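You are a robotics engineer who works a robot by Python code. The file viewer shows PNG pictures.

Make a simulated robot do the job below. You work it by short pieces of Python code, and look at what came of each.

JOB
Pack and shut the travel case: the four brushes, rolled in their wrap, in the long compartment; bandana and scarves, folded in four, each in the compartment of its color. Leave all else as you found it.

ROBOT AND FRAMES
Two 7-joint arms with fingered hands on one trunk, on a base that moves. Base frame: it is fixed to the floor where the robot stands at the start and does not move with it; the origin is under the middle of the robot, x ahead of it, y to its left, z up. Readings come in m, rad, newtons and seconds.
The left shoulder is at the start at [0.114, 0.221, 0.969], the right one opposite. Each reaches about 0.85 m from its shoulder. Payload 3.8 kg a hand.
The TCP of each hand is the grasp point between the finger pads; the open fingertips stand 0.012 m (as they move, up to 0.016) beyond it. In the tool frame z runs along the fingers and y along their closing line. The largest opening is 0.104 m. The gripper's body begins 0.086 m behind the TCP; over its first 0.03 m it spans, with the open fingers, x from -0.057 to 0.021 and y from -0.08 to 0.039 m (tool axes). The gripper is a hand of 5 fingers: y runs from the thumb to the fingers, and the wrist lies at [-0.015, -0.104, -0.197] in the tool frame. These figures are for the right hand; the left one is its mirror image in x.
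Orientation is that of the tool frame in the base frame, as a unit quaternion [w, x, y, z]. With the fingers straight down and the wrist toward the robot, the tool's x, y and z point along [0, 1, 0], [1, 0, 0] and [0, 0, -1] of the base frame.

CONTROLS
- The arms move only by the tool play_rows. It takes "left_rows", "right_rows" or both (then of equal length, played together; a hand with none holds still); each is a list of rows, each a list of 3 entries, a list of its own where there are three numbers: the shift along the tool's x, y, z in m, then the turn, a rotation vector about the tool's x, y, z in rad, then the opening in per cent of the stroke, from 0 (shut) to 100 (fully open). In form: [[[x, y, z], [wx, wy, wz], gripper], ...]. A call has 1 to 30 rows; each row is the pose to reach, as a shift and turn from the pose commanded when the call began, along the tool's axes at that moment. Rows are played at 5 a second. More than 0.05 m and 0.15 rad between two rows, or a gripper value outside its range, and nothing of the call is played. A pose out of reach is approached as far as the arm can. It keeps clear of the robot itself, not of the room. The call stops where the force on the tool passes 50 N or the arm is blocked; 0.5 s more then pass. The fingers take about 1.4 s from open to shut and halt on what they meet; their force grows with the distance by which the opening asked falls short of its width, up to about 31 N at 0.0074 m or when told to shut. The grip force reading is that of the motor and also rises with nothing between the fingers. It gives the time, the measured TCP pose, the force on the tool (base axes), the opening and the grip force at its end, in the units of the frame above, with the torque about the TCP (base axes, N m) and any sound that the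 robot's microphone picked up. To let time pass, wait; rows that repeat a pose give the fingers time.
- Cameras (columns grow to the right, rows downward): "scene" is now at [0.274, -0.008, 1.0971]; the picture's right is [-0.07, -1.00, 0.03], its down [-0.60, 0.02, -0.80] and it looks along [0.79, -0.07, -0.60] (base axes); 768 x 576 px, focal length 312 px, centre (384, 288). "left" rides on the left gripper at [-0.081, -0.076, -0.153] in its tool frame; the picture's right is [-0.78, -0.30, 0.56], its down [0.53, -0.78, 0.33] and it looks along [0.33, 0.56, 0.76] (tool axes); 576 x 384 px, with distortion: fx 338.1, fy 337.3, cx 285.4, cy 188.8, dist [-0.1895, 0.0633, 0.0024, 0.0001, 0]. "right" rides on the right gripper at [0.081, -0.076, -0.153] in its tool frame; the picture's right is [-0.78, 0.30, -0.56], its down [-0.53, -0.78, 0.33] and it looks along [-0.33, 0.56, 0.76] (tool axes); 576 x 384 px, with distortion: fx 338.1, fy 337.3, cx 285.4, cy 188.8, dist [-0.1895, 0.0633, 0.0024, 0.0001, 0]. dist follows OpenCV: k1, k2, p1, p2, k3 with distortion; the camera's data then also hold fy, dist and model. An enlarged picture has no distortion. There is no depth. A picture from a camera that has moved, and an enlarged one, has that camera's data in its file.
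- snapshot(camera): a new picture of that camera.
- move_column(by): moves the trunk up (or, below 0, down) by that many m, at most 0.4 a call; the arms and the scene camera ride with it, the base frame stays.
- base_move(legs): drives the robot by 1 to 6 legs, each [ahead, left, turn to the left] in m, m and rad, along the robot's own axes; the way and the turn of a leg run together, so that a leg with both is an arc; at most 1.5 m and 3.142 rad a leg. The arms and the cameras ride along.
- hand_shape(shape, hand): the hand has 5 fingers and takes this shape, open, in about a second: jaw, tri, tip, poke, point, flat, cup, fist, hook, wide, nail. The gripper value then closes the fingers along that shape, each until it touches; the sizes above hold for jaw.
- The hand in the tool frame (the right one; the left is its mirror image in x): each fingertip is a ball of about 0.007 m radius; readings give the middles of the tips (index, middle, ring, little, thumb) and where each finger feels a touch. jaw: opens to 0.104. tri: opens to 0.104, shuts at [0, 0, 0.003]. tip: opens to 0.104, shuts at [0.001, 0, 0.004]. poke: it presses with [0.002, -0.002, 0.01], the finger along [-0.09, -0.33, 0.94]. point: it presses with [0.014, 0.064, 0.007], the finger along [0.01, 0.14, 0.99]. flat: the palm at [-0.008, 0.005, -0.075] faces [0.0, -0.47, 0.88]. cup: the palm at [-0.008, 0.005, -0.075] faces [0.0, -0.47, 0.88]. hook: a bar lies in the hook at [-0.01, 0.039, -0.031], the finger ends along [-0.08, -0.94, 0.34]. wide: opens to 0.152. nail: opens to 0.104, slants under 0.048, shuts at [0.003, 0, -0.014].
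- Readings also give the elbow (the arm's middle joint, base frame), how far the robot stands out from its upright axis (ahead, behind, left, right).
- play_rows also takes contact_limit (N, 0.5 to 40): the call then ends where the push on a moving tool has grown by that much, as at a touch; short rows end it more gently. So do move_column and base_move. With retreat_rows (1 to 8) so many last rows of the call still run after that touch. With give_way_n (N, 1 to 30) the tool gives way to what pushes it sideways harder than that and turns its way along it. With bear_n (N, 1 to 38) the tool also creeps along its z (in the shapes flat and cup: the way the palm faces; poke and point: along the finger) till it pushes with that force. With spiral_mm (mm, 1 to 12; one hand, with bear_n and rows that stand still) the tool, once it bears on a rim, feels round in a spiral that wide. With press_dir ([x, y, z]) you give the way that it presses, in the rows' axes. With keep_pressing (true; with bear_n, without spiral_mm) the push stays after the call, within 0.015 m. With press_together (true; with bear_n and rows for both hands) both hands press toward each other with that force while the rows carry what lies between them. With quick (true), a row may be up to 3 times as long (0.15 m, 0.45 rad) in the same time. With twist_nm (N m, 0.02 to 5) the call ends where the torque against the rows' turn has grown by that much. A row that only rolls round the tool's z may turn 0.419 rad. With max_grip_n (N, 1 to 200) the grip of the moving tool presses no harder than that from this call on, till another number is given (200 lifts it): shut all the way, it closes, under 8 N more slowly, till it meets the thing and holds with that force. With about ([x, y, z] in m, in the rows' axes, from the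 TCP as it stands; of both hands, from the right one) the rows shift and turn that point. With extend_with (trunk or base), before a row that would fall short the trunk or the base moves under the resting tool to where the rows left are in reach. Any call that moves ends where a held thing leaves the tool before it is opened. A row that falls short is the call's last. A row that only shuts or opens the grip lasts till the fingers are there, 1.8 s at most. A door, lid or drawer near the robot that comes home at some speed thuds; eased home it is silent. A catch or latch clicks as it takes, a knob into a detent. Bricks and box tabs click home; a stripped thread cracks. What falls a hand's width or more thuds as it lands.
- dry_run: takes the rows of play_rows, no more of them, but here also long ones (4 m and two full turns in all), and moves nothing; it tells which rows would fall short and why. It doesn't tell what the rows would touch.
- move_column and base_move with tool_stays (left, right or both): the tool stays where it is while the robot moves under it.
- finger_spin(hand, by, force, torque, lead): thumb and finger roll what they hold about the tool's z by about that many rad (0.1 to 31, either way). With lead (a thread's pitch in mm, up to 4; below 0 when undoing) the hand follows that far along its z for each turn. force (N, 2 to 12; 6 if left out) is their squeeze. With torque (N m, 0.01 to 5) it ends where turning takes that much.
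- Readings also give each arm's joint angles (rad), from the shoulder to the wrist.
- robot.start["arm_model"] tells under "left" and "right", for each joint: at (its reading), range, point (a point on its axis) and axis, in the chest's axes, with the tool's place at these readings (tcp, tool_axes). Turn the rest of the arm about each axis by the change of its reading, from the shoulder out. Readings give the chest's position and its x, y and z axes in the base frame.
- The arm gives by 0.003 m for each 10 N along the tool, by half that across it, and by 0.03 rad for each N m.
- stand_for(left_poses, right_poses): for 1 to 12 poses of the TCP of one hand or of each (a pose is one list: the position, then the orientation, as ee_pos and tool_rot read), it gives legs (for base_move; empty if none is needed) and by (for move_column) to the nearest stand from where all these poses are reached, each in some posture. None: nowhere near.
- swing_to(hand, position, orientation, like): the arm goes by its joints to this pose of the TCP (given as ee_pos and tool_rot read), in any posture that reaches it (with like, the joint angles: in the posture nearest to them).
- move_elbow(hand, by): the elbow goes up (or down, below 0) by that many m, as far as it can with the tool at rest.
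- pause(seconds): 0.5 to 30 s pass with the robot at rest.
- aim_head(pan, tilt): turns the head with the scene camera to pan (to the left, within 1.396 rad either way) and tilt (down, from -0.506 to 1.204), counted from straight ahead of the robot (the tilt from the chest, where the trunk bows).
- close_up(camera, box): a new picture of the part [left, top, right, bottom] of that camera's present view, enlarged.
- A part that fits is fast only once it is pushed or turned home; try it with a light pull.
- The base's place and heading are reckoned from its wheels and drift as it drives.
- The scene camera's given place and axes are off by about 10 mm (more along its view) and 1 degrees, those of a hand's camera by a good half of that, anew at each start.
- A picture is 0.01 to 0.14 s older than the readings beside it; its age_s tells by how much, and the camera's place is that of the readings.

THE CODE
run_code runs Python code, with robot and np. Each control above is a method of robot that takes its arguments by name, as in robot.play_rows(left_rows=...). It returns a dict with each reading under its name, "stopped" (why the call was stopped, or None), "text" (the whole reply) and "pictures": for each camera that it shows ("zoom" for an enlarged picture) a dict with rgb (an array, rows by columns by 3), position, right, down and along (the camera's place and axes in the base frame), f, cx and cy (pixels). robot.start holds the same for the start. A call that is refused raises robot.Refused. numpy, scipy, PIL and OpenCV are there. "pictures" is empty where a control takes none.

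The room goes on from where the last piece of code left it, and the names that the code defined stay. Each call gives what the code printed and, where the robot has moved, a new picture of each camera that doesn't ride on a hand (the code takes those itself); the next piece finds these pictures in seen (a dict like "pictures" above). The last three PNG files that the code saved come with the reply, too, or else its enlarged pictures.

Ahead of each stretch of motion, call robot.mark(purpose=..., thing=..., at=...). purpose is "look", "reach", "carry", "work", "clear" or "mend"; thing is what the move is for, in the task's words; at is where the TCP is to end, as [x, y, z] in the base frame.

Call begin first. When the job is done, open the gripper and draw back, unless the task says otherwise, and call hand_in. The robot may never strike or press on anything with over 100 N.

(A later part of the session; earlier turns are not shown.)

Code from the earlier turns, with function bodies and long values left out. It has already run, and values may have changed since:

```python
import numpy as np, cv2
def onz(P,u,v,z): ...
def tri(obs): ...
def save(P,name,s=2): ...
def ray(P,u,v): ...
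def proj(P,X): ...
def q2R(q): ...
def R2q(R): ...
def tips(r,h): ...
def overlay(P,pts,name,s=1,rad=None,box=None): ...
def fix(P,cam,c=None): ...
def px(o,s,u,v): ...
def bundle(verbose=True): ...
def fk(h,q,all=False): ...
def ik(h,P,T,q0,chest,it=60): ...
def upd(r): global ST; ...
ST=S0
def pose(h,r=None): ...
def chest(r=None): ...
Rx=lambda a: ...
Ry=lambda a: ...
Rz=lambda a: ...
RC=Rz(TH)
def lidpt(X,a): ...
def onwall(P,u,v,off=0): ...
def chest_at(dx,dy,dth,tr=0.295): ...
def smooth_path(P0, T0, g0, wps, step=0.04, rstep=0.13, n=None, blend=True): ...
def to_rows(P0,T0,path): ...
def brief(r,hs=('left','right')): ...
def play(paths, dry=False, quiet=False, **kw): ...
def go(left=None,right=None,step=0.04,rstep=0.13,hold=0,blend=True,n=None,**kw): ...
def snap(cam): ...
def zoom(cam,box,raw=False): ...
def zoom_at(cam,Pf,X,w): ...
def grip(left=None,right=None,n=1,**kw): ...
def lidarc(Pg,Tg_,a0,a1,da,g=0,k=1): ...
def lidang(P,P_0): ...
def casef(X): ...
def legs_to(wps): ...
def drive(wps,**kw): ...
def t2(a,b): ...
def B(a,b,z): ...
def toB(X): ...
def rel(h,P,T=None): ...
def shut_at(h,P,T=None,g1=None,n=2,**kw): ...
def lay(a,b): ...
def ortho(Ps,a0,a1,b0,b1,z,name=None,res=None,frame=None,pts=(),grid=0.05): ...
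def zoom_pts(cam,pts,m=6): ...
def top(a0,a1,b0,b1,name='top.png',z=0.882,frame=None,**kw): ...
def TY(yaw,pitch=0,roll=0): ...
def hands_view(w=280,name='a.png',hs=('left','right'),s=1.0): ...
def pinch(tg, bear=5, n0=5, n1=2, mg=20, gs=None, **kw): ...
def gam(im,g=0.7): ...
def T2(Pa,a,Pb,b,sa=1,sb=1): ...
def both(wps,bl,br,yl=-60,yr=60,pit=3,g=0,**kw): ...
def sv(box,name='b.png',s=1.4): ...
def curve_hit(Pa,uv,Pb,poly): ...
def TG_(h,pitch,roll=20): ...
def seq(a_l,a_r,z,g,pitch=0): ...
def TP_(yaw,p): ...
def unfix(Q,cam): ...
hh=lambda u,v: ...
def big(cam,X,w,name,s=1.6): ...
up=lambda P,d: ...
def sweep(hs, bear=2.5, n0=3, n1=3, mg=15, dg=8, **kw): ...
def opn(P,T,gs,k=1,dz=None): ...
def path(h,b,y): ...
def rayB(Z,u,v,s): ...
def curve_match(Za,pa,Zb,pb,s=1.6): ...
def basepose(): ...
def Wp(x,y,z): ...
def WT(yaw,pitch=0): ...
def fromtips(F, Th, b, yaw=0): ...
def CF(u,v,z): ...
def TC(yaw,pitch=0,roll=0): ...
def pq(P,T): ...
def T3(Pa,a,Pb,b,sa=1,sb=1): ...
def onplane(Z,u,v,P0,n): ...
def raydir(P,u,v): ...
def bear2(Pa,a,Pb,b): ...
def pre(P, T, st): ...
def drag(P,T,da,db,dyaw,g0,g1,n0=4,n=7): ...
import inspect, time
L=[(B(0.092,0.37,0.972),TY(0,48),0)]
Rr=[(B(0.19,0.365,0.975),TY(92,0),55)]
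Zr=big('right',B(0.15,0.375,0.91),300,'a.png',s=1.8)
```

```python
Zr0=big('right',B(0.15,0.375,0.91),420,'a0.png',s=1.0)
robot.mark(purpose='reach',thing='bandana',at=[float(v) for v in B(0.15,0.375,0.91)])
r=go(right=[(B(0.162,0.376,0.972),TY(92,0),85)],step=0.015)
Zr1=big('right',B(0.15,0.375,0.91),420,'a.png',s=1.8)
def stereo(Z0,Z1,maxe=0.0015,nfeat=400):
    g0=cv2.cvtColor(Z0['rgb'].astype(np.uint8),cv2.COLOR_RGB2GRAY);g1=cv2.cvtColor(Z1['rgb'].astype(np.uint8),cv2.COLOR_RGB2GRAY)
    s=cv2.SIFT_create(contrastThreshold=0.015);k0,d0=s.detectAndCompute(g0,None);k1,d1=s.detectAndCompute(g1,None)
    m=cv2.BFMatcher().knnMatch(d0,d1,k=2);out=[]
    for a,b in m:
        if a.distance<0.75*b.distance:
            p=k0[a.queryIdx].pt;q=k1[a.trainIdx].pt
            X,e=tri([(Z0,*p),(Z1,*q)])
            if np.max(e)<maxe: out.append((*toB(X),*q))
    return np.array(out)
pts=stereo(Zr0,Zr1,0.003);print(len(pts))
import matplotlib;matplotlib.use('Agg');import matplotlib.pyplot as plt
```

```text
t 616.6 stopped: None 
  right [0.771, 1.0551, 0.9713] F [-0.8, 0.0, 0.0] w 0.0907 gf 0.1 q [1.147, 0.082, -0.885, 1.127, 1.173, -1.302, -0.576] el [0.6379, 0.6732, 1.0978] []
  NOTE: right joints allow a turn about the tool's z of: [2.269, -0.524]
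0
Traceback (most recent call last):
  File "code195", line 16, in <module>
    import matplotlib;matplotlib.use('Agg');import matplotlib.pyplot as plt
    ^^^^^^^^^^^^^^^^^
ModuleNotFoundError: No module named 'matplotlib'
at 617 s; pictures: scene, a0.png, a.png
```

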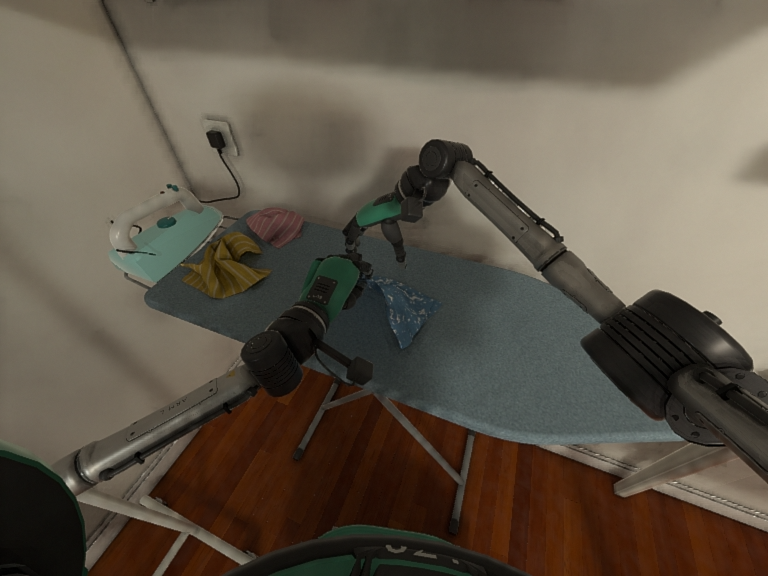

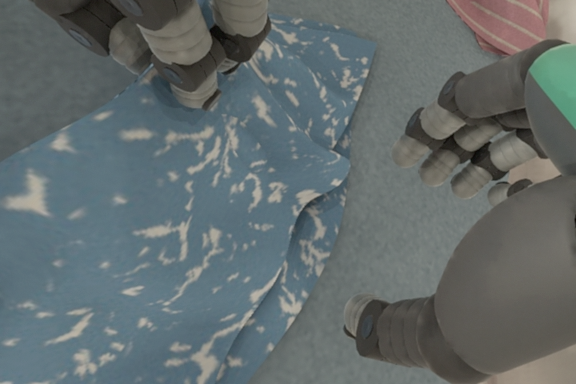

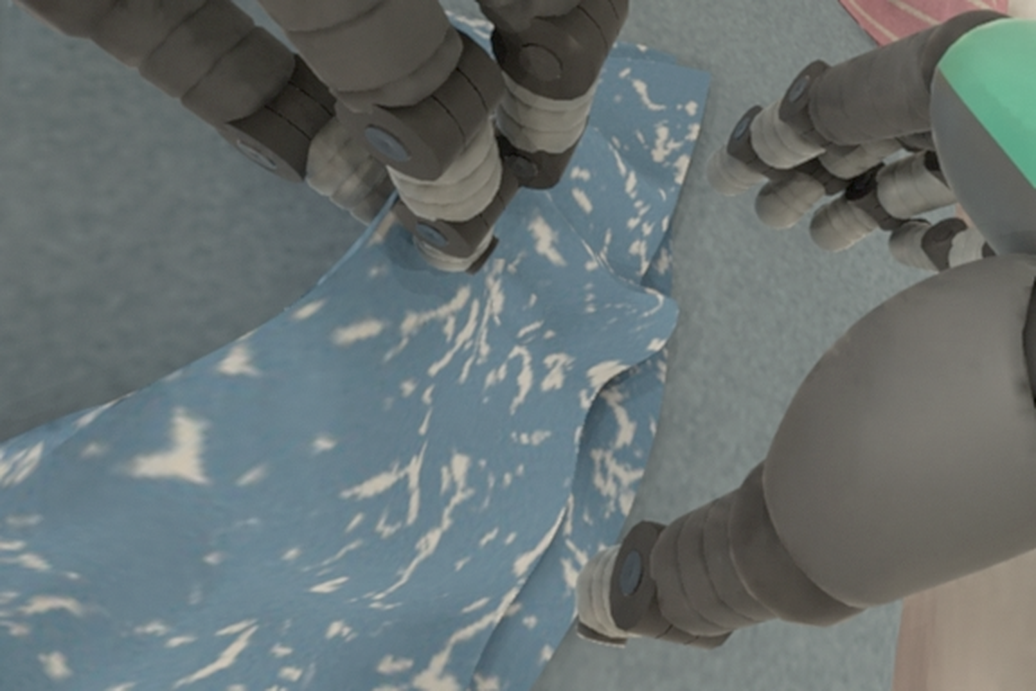

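```python
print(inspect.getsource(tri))
pairs={'tri':((30,195),(178,455)),'blob':((135,135),(357,331)),'ridge tip':((349,160),(676,300)),'ridge white':((262,108),(544,238)),'8mark':((276,192),(556,372)),'edge white':((306,195),(606,372)),'hook':((246,178),(517,355)),'T':((184,226),(416,462)),'Tl':((140,232),(345,496)),'corner':((376,40),(712,70)),'low':((214,236),(459,464)),'dot':((106,212),(323,442))}
for k,(a,b) in pairs.items(): print(k,T2(Zr0,a,Zr1,b,1,1.8))
```

```text
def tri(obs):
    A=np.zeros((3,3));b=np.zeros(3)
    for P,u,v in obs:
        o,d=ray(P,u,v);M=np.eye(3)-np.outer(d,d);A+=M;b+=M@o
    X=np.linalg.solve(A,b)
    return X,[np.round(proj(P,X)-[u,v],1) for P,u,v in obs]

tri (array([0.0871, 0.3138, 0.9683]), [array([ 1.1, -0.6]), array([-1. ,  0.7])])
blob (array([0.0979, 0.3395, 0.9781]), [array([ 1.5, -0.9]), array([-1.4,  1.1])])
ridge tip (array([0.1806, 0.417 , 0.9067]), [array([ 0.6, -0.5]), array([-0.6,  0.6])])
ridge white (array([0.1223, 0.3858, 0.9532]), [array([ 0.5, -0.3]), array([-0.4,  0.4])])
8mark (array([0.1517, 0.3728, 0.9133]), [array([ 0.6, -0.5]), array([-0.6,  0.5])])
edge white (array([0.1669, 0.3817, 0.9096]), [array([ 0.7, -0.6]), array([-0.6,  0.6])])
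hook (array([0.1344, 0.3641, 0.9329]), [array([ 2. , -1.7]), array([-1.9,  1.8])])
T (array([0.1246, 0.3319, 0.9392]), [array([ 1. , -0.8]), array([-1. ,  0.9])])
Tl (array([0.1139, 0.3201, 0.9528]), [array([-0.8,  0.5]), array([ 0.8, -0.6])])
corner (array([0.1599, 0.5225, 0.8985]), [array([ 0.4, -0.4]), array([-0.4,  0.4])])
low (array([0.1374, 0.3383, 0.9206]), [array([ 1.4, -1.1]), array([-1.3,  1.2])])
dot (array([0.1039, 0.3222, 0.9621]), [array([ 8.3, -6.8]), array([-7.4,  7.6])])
at 617 s; pictures: none, as the robot has not moved
```

```python
robot.mark(purpose='work',thing='bandana',at=[float(v) for v in B(0.105,0.372,1.015)])
L=[(B(0.105,0.372,1.015),TY(0,66),0)];Rr=[(B(0.185,0.378,1.01),TY(92,0),85)]
go(left=L,right=Rr,step=0.015,rstep=0.08,dry=True)
```

```text
every row is in reach
left fingertips at the last pose, as now bent (base frame): [[0.724, 1.04, 1.024], [0.721, 1.058, 1.024], [0.716, 1.073, 1.022], [0.704, 1.087, 1.028], [0.714, 1.044, 1.013]]
right fingertips at the last pose, as now bent (base frame): [[0.782, 1.108, 1.006], [0.799, 1.11, 1.007], [0.816, 1.113, 1.011], [0.831, 1.114, 1.027], [0.8, 1.007, 1.008]]
at 617 s; pictures: scene
```

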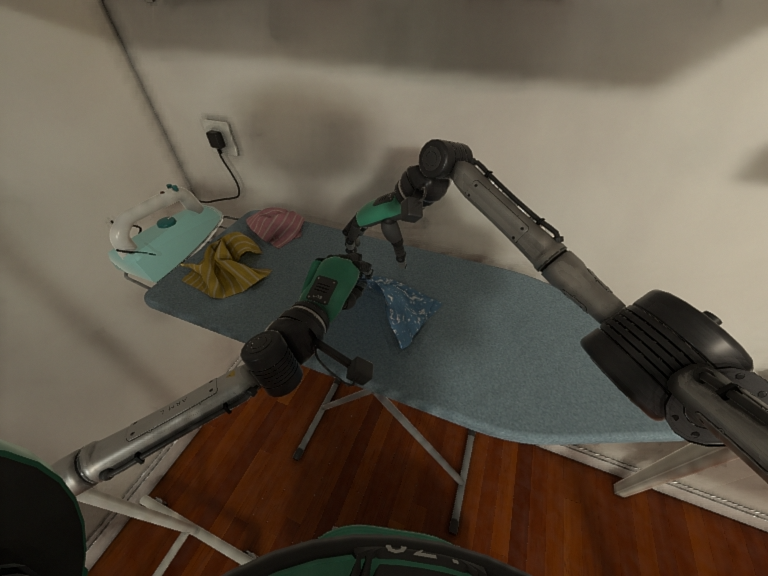

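```python
r=go(left=L,right=Rr,step=0.015,rstep=0.08,max_grip_n=15)
hands_view(w=480,name='a.png')
sv([250,200,480,370],'b.png')
```

```text
t 618.1 stopped: None 
  left [0.7145, 1.0462, 1.0161] F [0.1, -0.5, -1.0] w 0.0084 gf 15.2 q [-0.042, 0.597, -0.48, 2.175, -1.267, -0.419, 1.651] el [0.1796, 1.138, 0.9689] []
  right [0.7947, 1.0581, 1.0104] F [0.3, 0.5, 0.1] w 0.0911 gf 0.1 q [1.253, 0.038, -0.853, 1.009, 1.197, -1.346, -0.611] el [0.6456, 0.6881, 1.1248] []
  NOTE: left joints allow a turn about the tool's z of: [1.222, -1.047] | right joints allow a turn about the tool's z of: [2.269, -0.349]
at 619 s; pictures: scene, a.png, b.png
```

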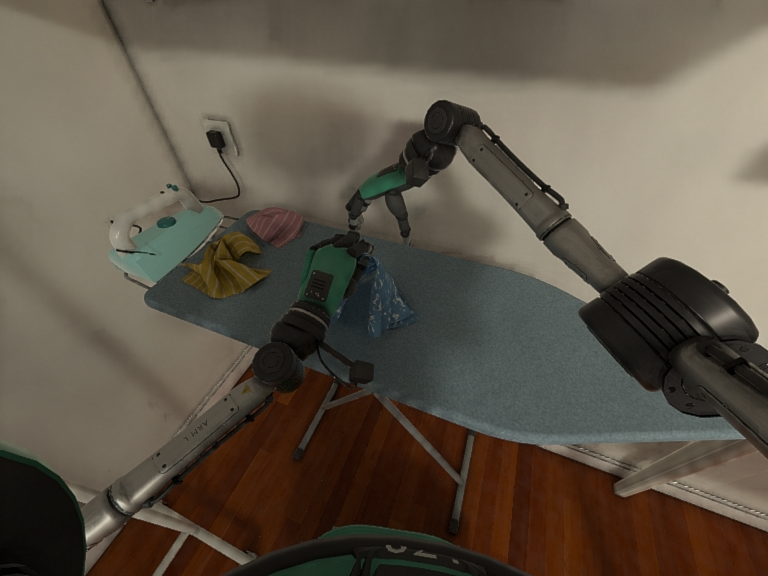

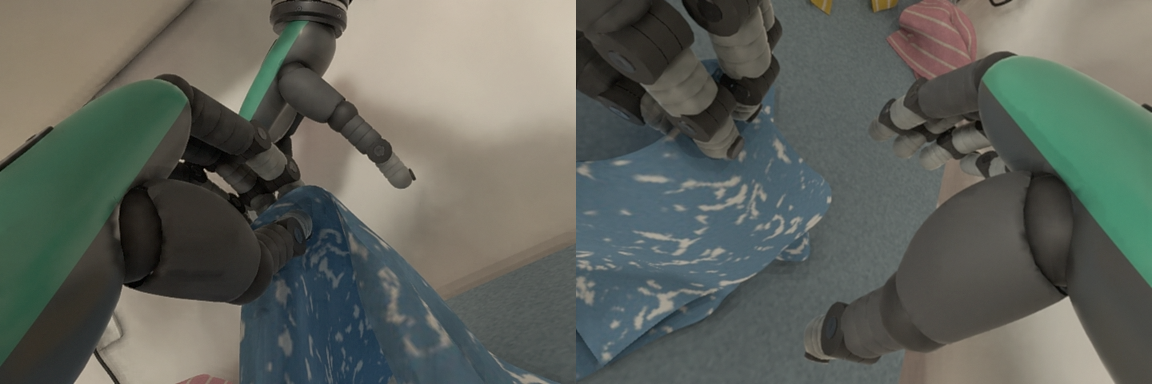

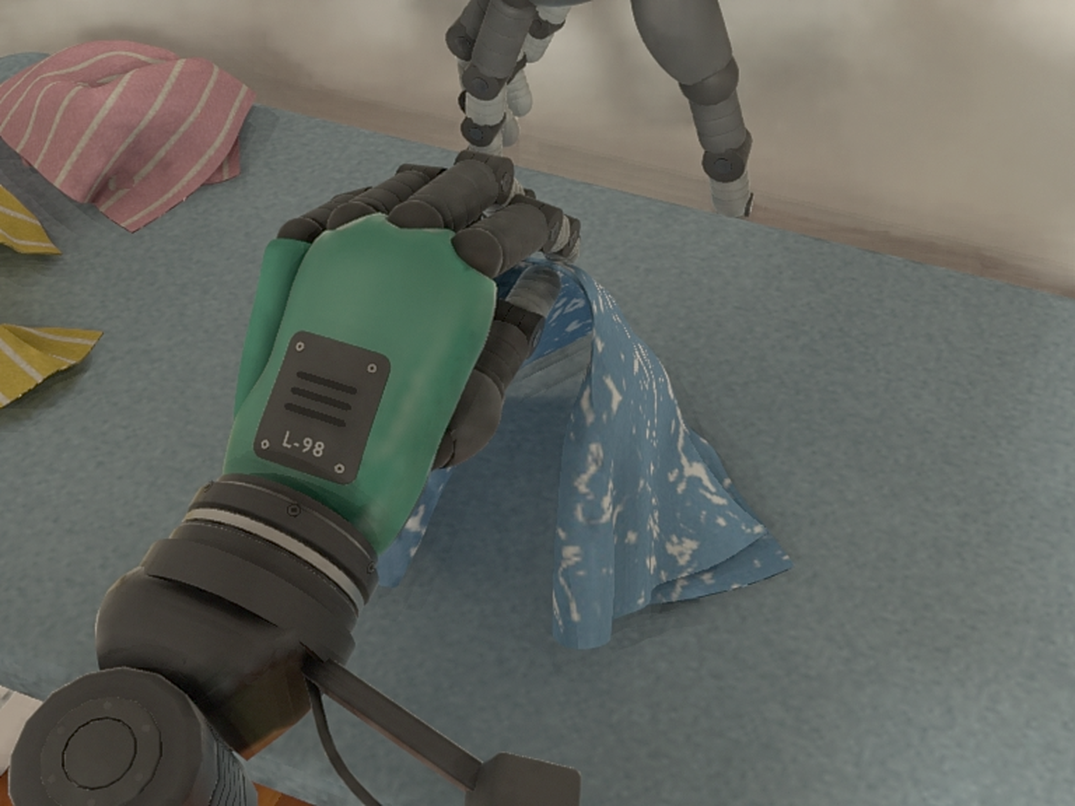

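```python
Zr0=big('right',B(0.15,0.375,0.96),420,'a0.png',s=1.8)
for p in (-10,-20,-30):
    print(p);go(right=[(B(0.145,0.378,0.96),TY(92,p),60)],step=0.015,dry=True)
```

```text
-10
every row is in reach
right fingertips at the last pose, as now bent (base frame): [[0.741, 1.105, 0.958], [0.758, 1.108, 0.955], [0.775, 1.111, 0.956], [0.792, 1.113, 0.969], [0.76, 1.004, 0.957]]
-20
every row is in reach
right fingertips at the last pose, as now bent (base frame): [[0.741, 1.105, 0.959], [0.757, 1.107, 0.953], [0.774, 1.111, 0.951], [0.793, 1.113, 0.961], [0.759, 1.004, 0.957]]
-30
right hand would fall short: row 6 (row 6: the arm is stretched; short by 0.003 m and 0.035 rad; the last pose is in reach with the trunk moved by -0.15 m; with extend_with the robot looks for a place from which the rows are in reach)
right fingertips at the last pose, as now bent (base frame): [[0.741, 1.105, 0.961], [0.755, 1.107, 0.952], [0.772, 1.11, 0.947], [0.793, 1.113, 0.954], [0.759, 1.004, 0.957]]
at 619 s; pictures: scene, a0.png
```

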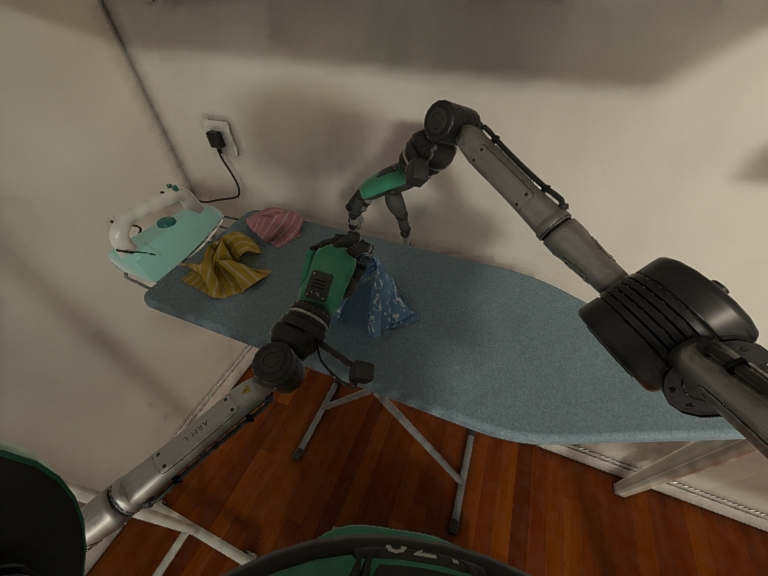

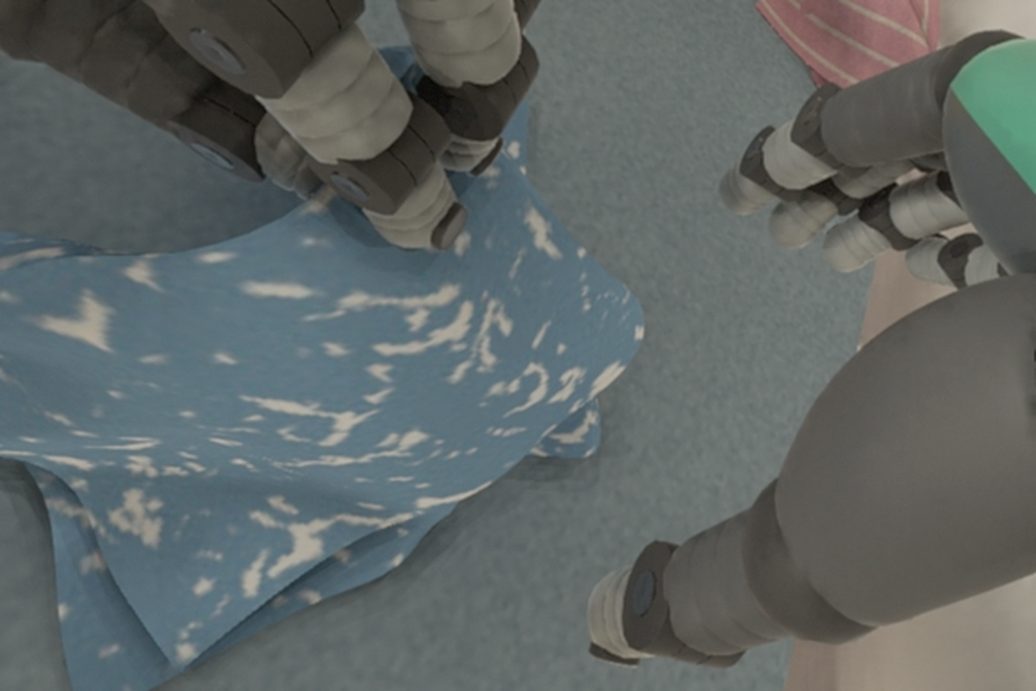

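```python
robot.mark(purpose='reach',thing='bandana',at=[float(v) for v in B(0.145,0.378,0.96)])
Rr=[(B(0.172,0.378,0.992),TY(92,-22),85)]
r=go(right=Rr,step=0.015,rstep=0.1,dry=True)
if 'every row' in r['text']:
    r=go(right=Rr,step=0.015,rstep=0.1)
    Zr1=big('right',B(0.15,0.375,0.96),420,'a.png',s=1.8)
```

```text
every row is in reach
right fingertips at the last pose, as now bent (base frame): [[0.768, 1.108, 0.992], [0.783, 1.11, 0.985], [0.8, 1.113, 0.983], [0.82, 1.115, 0.992], [0.786, 1.006, 0.989]]
t 621.9 stopped: None 
  right [0.779, 1.0566, 0.9923] F [0.2, -0.2, -0.9] w 0.0911 gf 0.1 q [1.55, -0.244, -1.564, 0.099, 2.292, -1.422, -0.951] el [0.6123, 0.7707, 1.1949] []
  NOTE: right joints allow a turn about the tool's z of: [0.0, 0.0]
at 622 s; pictures: scene, a.png
```

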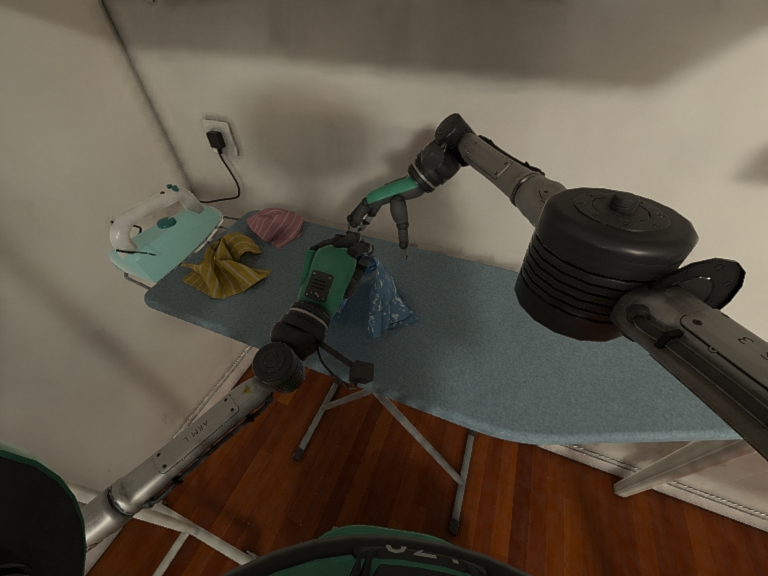

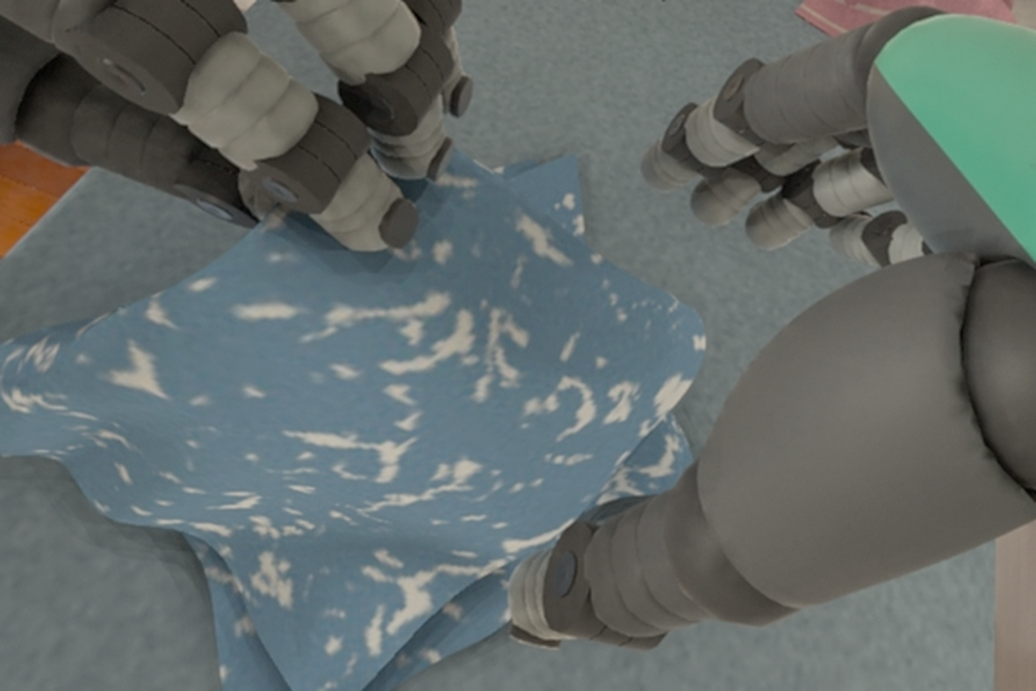

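```python
pairs={'tri':((85,322),(138,374)),'blob':((275,290),(265,311)),'nose dot':((639,332),(699,343)),'ridge white':((540,230),(538,238)),'8mark':((568,383),(622,402)),'edge white':((607,377),(672,391)),'hook':((541,372),(584,392)),'T':((345,421),(392,452)),'corner':((527,100),(577,155)),'low':((413,439),(465,470)),'dot':((225,358),(252,392)),'bar':((447,293),(436,302)),'ldot':((581,252),(597,258)),'lower':((578,432),(668,458)),'spot':((460,243),(442,251))}
for k,(a,b) in pairs.items(): print(k,T2(Zr0,a,Zr1,b,1.8,1.8))
print([toB(t) for t in tips(ST,'left')])
```

```text
tri (array([0.0836, 0.3291, 0.9962]), [array([ 1.8, -1.7]), array([-1.3,  1.6])])
blob (array([0.1044, 0.3426, 1.0164]), [array([ 2.1, -2.3]), array([-1.6,  2.4])])
nose dot (array([0.1903, 0.4028, 0.949 ]), [array([ 1. , -1.3]), array([-0.8,  1.5])])
ridge white (array([0.139 , 0.3875, 0.9978]), [array([ 0.9, -1.2]), array([-0.7,  1.3])])
8mark (array([0.1739, 0.3741, 0.9569]), [array([ 1. , -1.4]), array([-0.8,  1.6])])
edge white (array([0.1869, 0.3852, 0.9486]), [array([ 1.6, -2.1]), array([-1.3,  2.4])])
hook (array([0.1632, 0.3698, 0.9655]), [array([ 0.7, -1. ]), array([-0.6,  1.2])])
T (array([0.1281, 0.3379, 0.9705]), [array([ 2. , -2.5]), array([-1.6,  2.6])])
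corner (array([0.1251, 0.4977, 0.884 ]), [array([ 0.6, -0.6]), array([-0.4,  0.7])])
low (array([0.1439, 0.3422, 0.9617]), [array([ 1.4, -1.9]), array([-1.1,  2.1])])
dot (array([0.1034, 0.3337, 0.9962]), [array([ 1.7, -1.9]), array([-1.3,  1.9])])
bar (array([0.128 , 0.3594, 1.0085]), [array([ 1.3, -1.6]), array([-1. ,  1.8])])
ldot (array([0.1531, 0.3957, 0.985 ]), [array([ 1.1, -1.3]), array([-0.8,  1.6])])
lower (array([0.1969, 0.3763, 0.9178]), [array([ 2.1, -2.8]), array([-1.7,  3.3])])
spot (array([0.1247, 0.3683, 1.0118]), [array([ 1.5, -1.8]), array([-1.2,  2. ])])
[array([0.1137, 0.3642, 1.0238]), array([0.1116, 0.3826, 1.0232]), array([0.1073, 0.399 , 1.0215]), array([0.0979, 0.4139, 1.0277]), array([0.1043, 0.3694, 1.0129])]
at 622 s; pictures: none, as the robot has not moved
```

```python
Pt=B(0.137,0.382,0.973);Tt=TY(98,-22)
robot.mark(purpose='reach',thing='bandana',at=[float(v) for v in Pt])
Rr=[(Pt,Tt,80)]
r=go(right=Rr,step=0.012,rstep=0.1,dry=True)
if 'every row' in r['text']:
    r=go(right=Rr,step=0.012,rstep=0.1)
    big('right',B(0.15,0.375,0.96),420,'a0.png',s=1.4)
    path=[(Pt,Tt,g) for g in (70,60,50,40,30,20,10,0,0,0)]
    r=play({'right':path},max_grip_n=15)
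    hands_view(w=480,name='a.png')
    sv([250,200,480,370],'b.png')
```

```text
every row is in reach
right fingertips at the last pose, as now bent (base frame): [[0.73, 1.108, 0.974], [0.746, 1.112, 0.967], [0.762, 1.117, 0.965], [0.782, 1.121, 0.974], [0.759, 1.009, 0.968]]
t 623.6 stopped: None 
  right [0.749, 1.0586, 0.9717] F [-0.2, -0.4, 0.4] w 0.0861 gf 8.7 q [1.52, -0.026, -1.597, 0.571, 2.297, -1.271, -0.876] el [0.6447, 0.7201, 1.1871] []
  NOTE: right joints allow a turn about the tool's z of: [2.094, 0.0]
t 627.0 stopped: None 
  right [0.7462, 1.0592, 0.9731] F [0.1, -0.3, 0.2] w 0.0116 gf 15.3 q [1.52, -0.014, -1.597, 0.599, 2.295, -1.262, -0.862] el [0.6476, 0.7127, 1.1838] []
  NOTE: right joints allow a turn about the tool's z of: [2.094, 0.0]
at 627 s; pictures: scene, a0.png, a.png, b.png
```

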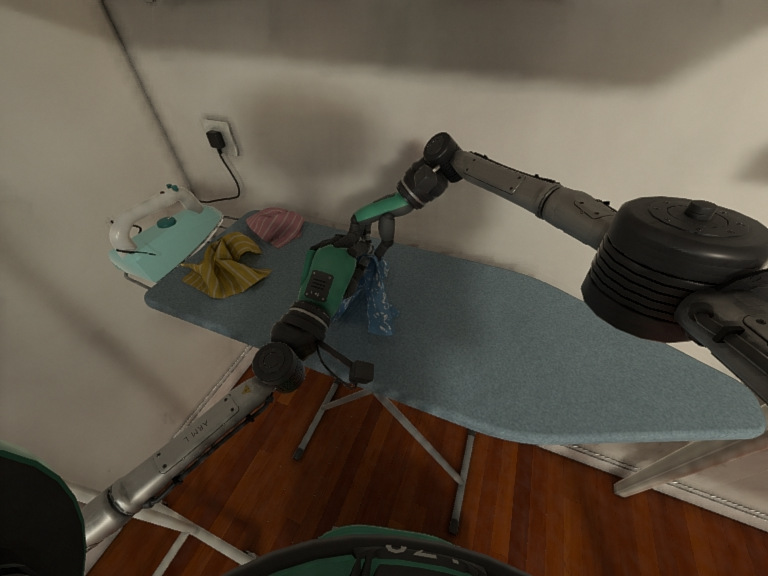

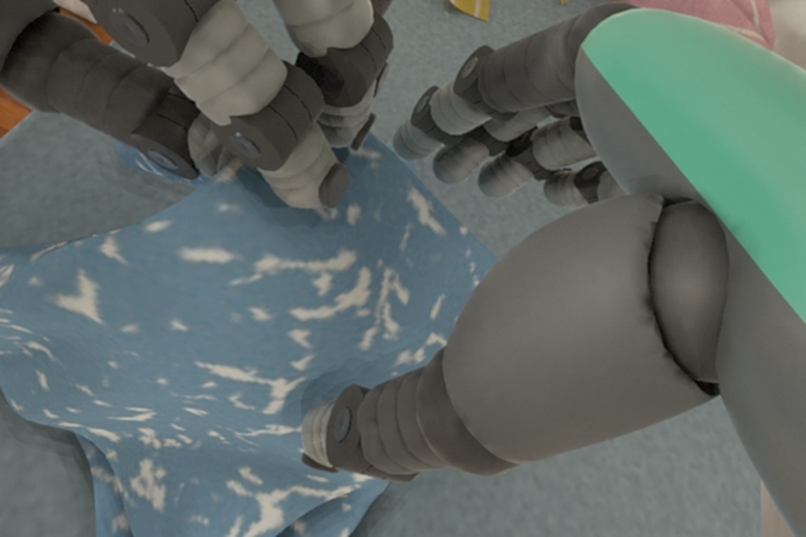

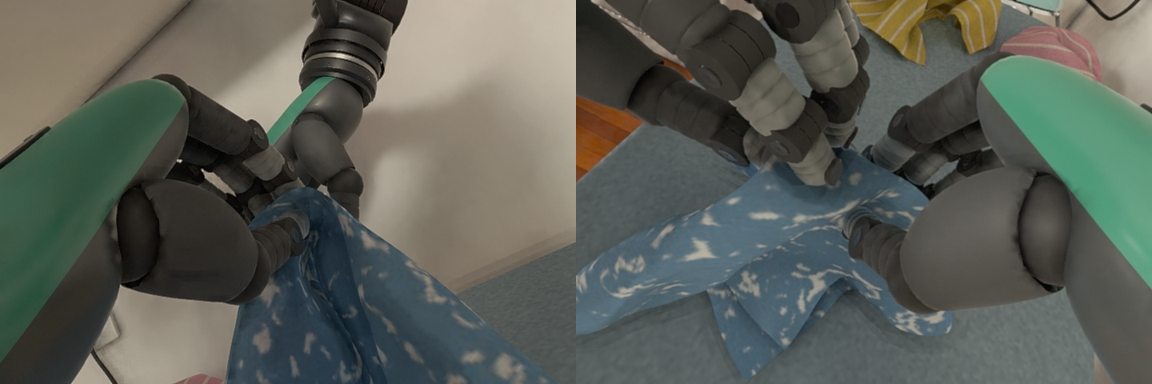

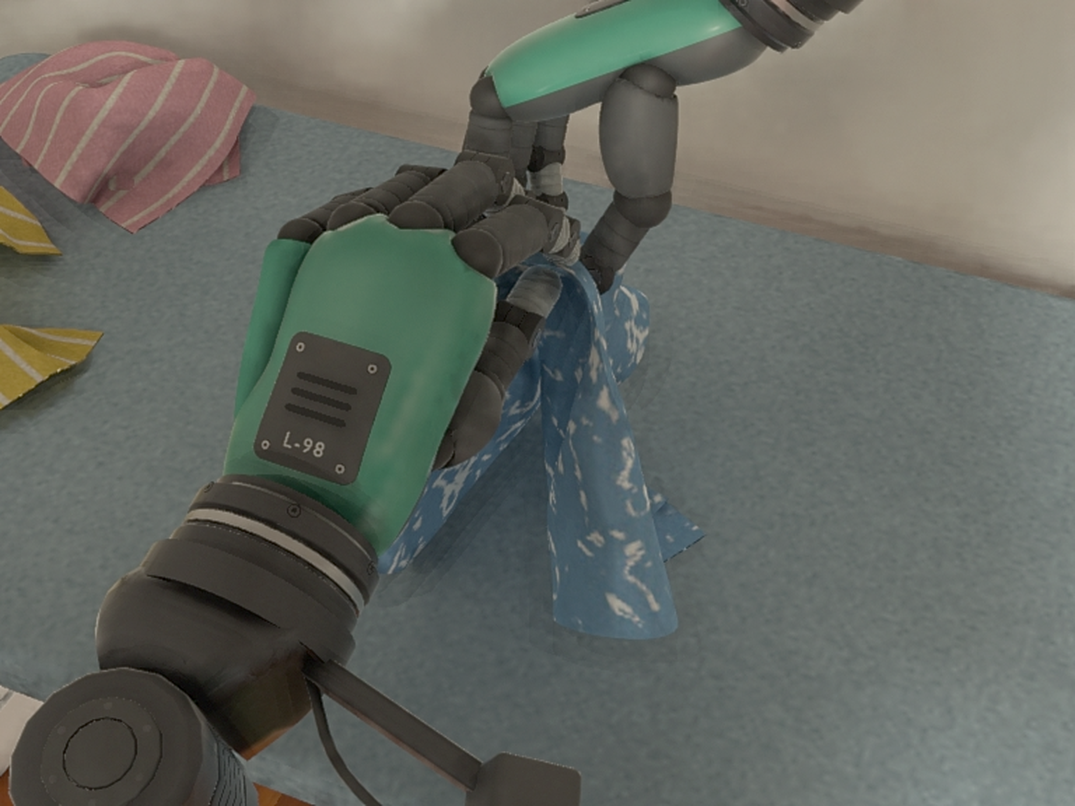

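```python
PL,TL=pose('left');PR,TR=pose('right')
robot.mark(purpose='clear',thing='bandana',at=[float(v) for v in B(0.06,0.42,1.03)])
pl=[(PL,TL,8),(PL,TL,16),(PL,TL,20)]+smooth_path(PL,TL,20,[(PL-0.03*TL[:,2],TL,22),(B(0.05,0.40,1.04),TY(0,60),22),(B(0.05,0.50,1.06),TY(0,40),22)],0.025,0.1)
r=play({'left':pl},dry=True)
if 'every row' in r['text']:
    r=play({'left':pl})
    robot.mark(purpose='carry',thing='bandana',at=[float(v) for v in B(0.11,0.36,1.07)])
    r=go(right=[(B(0.125,0.378,1.02),TY(96,-5),0),(B(0.11,0.36,1.07),TY(90,15),0)],step=0.02,rstep=0.1,max_grip_n=15)
    hands_view(w=560,name='a.png')
    sv([250,150,520,380],'b.png')
```

```text
every row is in reach
left fingertips at the last pose, as now bent (base frame): [[0.661, 1.163, 1.065], [0.658, 1.181, 1.065], [0.652, 1.196, 1.065], [0.644, 1.211, 1.075], [0.647, 1.167, 1.059]]
t 630.2 stopped: None 
  left [0.6498, 1.1695, 1.0602] F [0.3, 0.1, 0.1] w 0.0225 gf 0.1 q [-0.63, 1.415, 0.454, 2.405, 0.061, -0.501, 1.312] el [0.1318, 1.2702, 1.1794] []
  NOTE: left joints allow a turn about the tool's z of: [0.349, -1.745]
t 632.3 stopped: None 
  right [0.7201, 1.0335, 1.0692] F [0.1, -0.3, -0.7] w 0.0075 gf 14.8 q [2.044, 0.358, -1.911, 1.66, 1.723, -0.688, -0.073] el [0.6621, 0.6063, 1.3226] []
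  NOTE: right joints allow a turn about the tool's z of: [2.967, -1.745] | the right forearm leant on something, up to 21 N
at 634 s; pictures: scene, a.png, b.png
```

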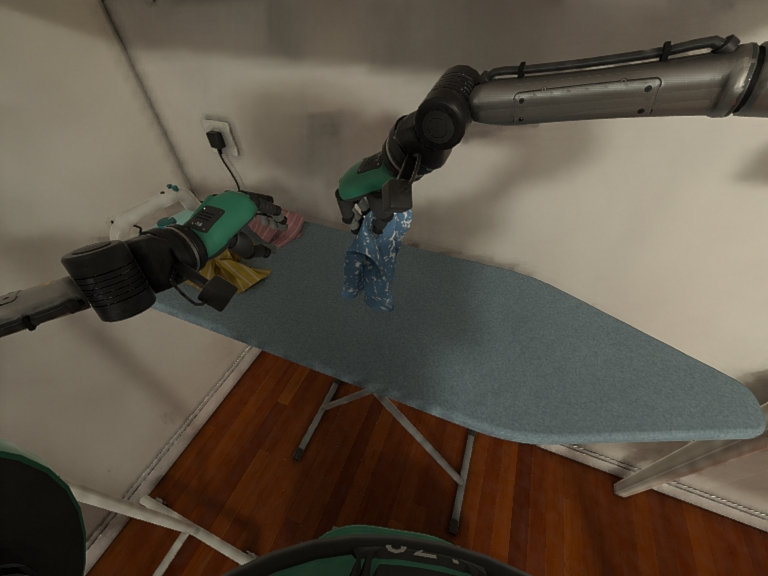

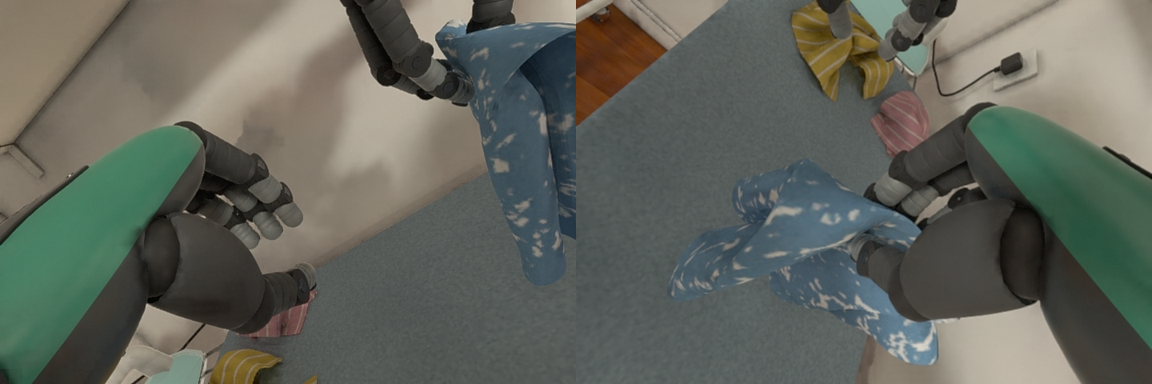

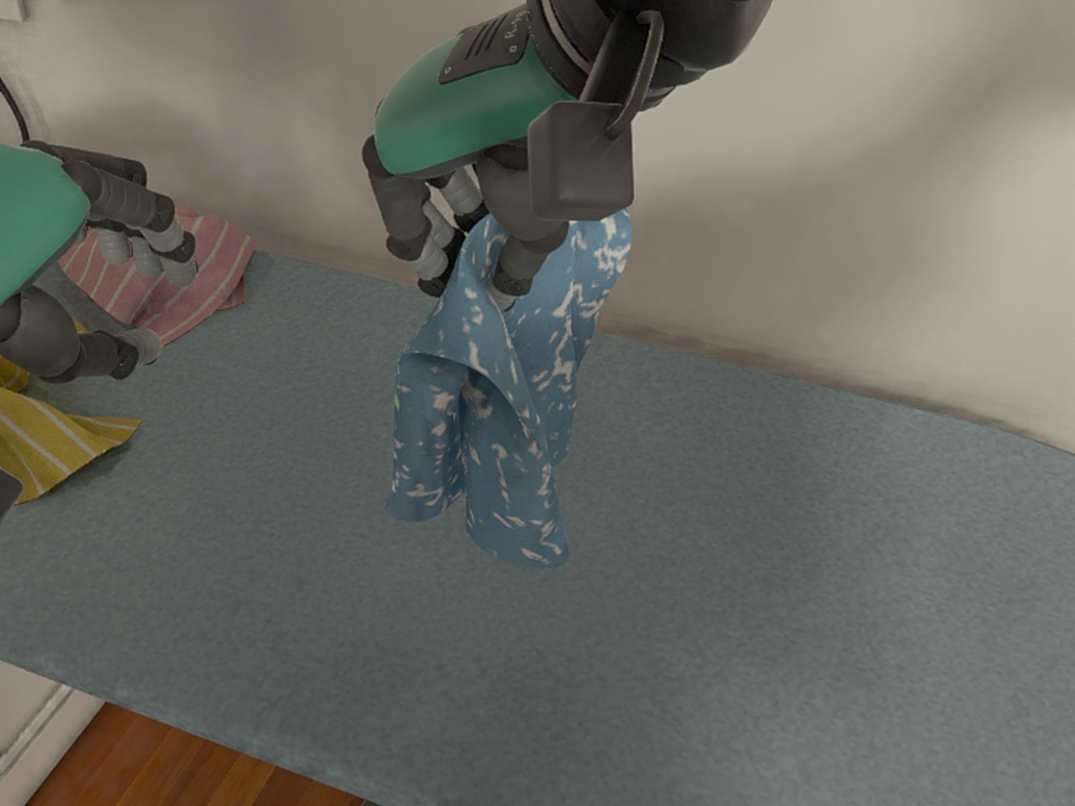

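```python
robot.mark(purpose='mend',thing='bandana',at=[float(v) for v in pose('right')[0]])
r=upd(robot.move_elbow(hand='right',by=-0.2));brief(r,['right'])
S=snap('scene');save(S,'s.png',1.5)
big('left',B(0.11,0.36,1.0),400,'a.png',s=1.6)
big('right',B(0.11,0.36,1.0),450,'b.png',s=1.6)
```

```text
t 635.7 stopped: None 
  right [0.722, 1.036, 1.0717] F [-0.5, -0.1, 0.6] w 0.0075 gf 14.8 q [1.237, 0.248, -0.976, 1.656, 1.035, -1.377, -0.223] el [0.6609, 0.63, 1.1211] []
  NOTE: the right forearm leant on something, up to 21 N
at 636 s; pictures: scene, s.png, a.png, b.png
```

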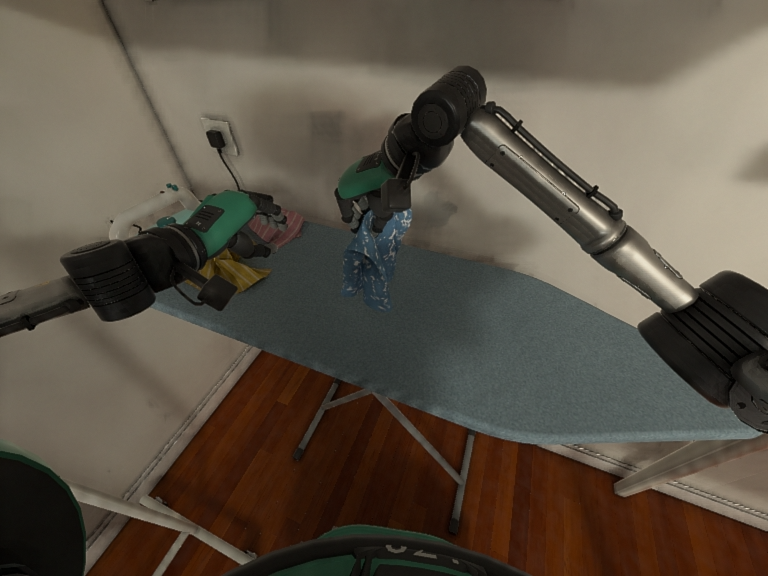

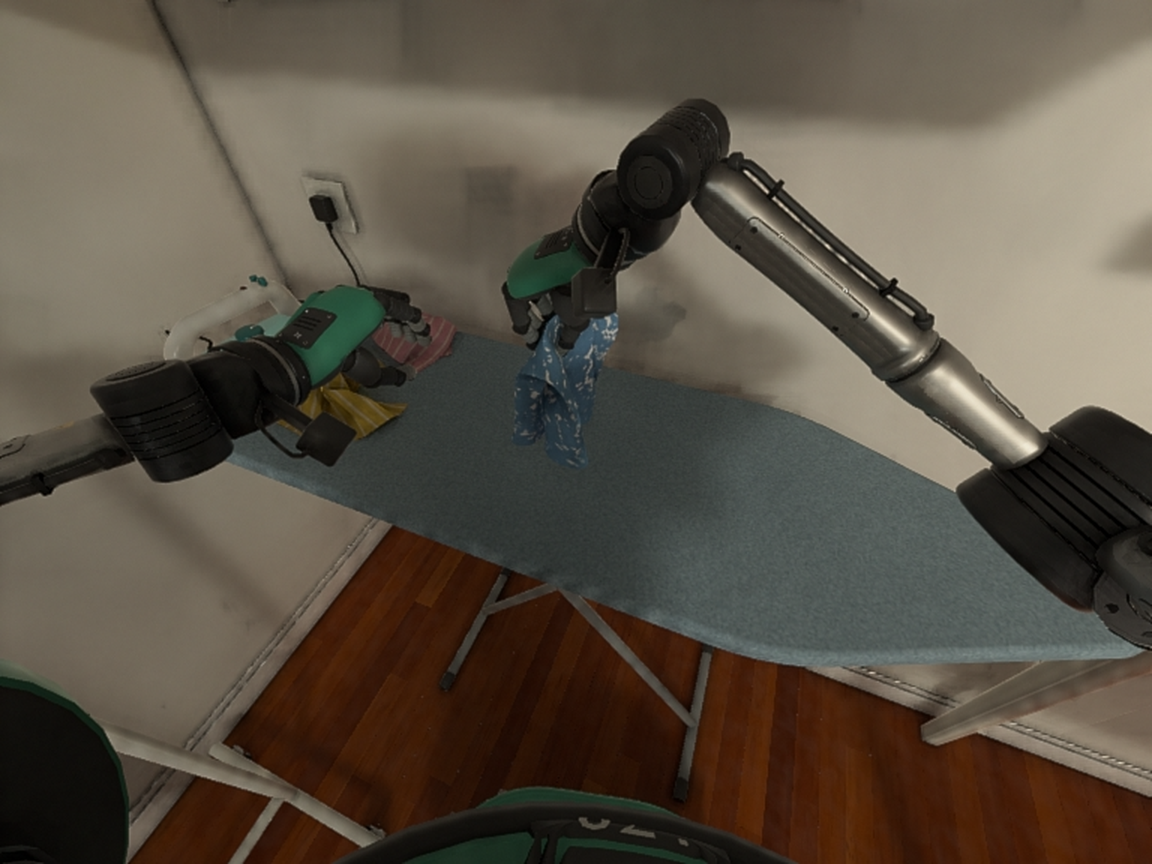

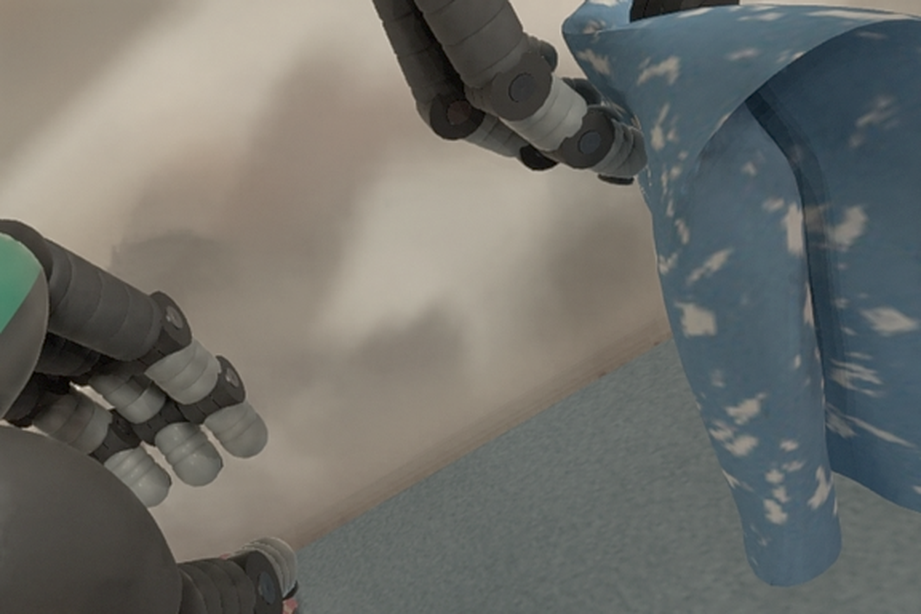

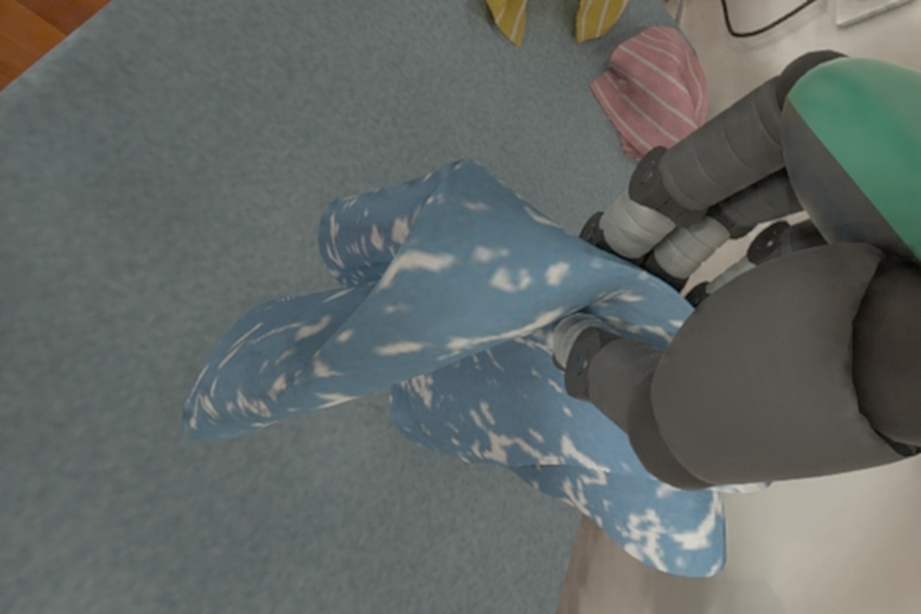

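```python
Zs=sv([310,180,450,330],'a.png',s=1.4)
Zr=big('right',B(0.11,0.36,1.0),450,'b.png',s=1.6)
print(Zs['rgb'].shape, CF(0.268,-0.205,0.77), RC)
```

```text
(576, 768, 3) [ 0.8081 -0.1442  0.77  ] [[ 0.996  -0.0889  0.    ]
 [ 0.0889  0.996   0.    ]
 [ 0.      0.      1.    ]]
at 636 s; pictures: a.png, b.png
```

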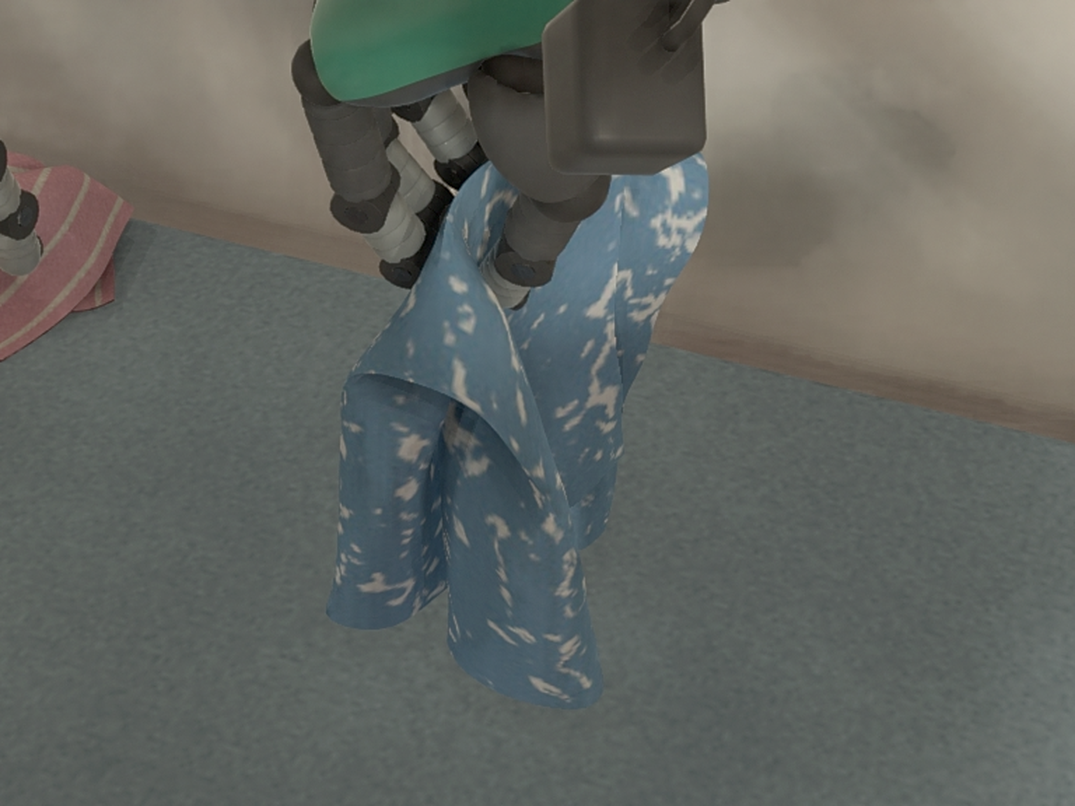

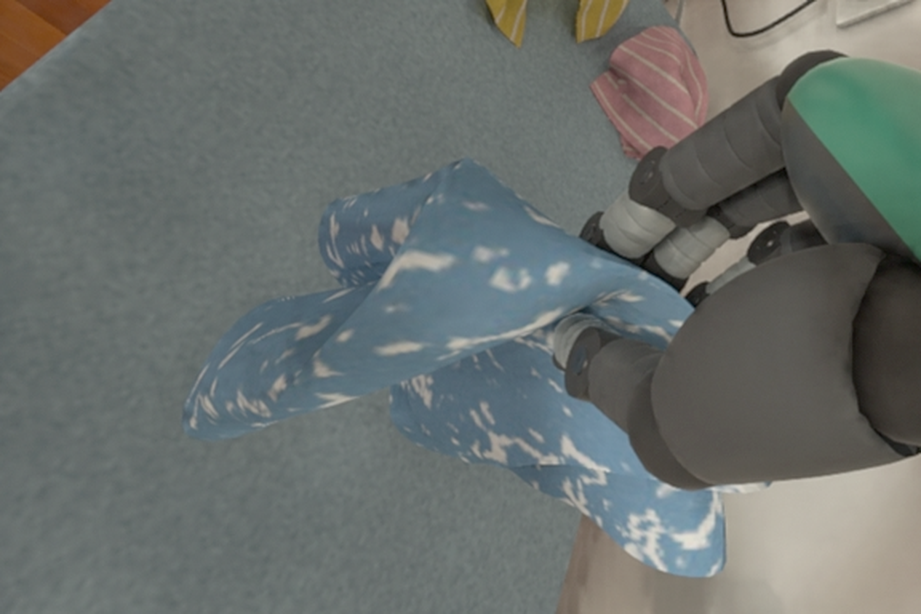

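```python
pairs={'kink':((352,375),(463,160)),'white':((460,378),(415,261)),'leg L':((330,615),(330,205)),'leg R':((603,695),(186,432)),'far mark':((678,228),(652,535)),'far edge':((617,268),(597,470)),'far low':((585,548),(395,420)),'ring':((466,318),(510,279))}
for k,(a,b) in pairs.items(): print(k,T2(Zs,a,Zr,b,1.4,1.6))
print(toB(pose('right')[0]))
```

```text
kink (array([0.0556, 0.3763, 1.0668]), [array([1.3, 1.2]), array([ 1.2, -1.2])])
white (array([0.0512, 0.3407, 1.0803]), [array([1.6, 0.8]), array([ 1. , -1.8])])
leg L (array([0.0649, 0.4004, 0.9506]), [array([3.5, 1.6]), array([ 1.5, -2.4])])
leg R (array([0.0688, 0.3066, 0.949 ]), [array([-0.6,  0. ]), array([-0.1,  0.5])])
far mark (array([0.174 , 0.3236, 1.0563]), [array([ 1.5, -3.4]), array([-2.9, -1.6])])
far edge (array([0.1379, 0.3304, 1.0614]), [array([ 1. , -0.5]), array([-0.4, -1. ])])
far low (array([0.1451, 0.3433, 0.931 ]), [array([ 0.3, -0. ]), array([ 0. , -0.2])])
ring (array([0.071 , 0.3484, 1.0838]), [array([0.7, 0.4]), array([ 0.5, -0.7])])
[0.1108 0.3616 1.0717]
at 636 s; pictures: none, as the robot has not moved
```

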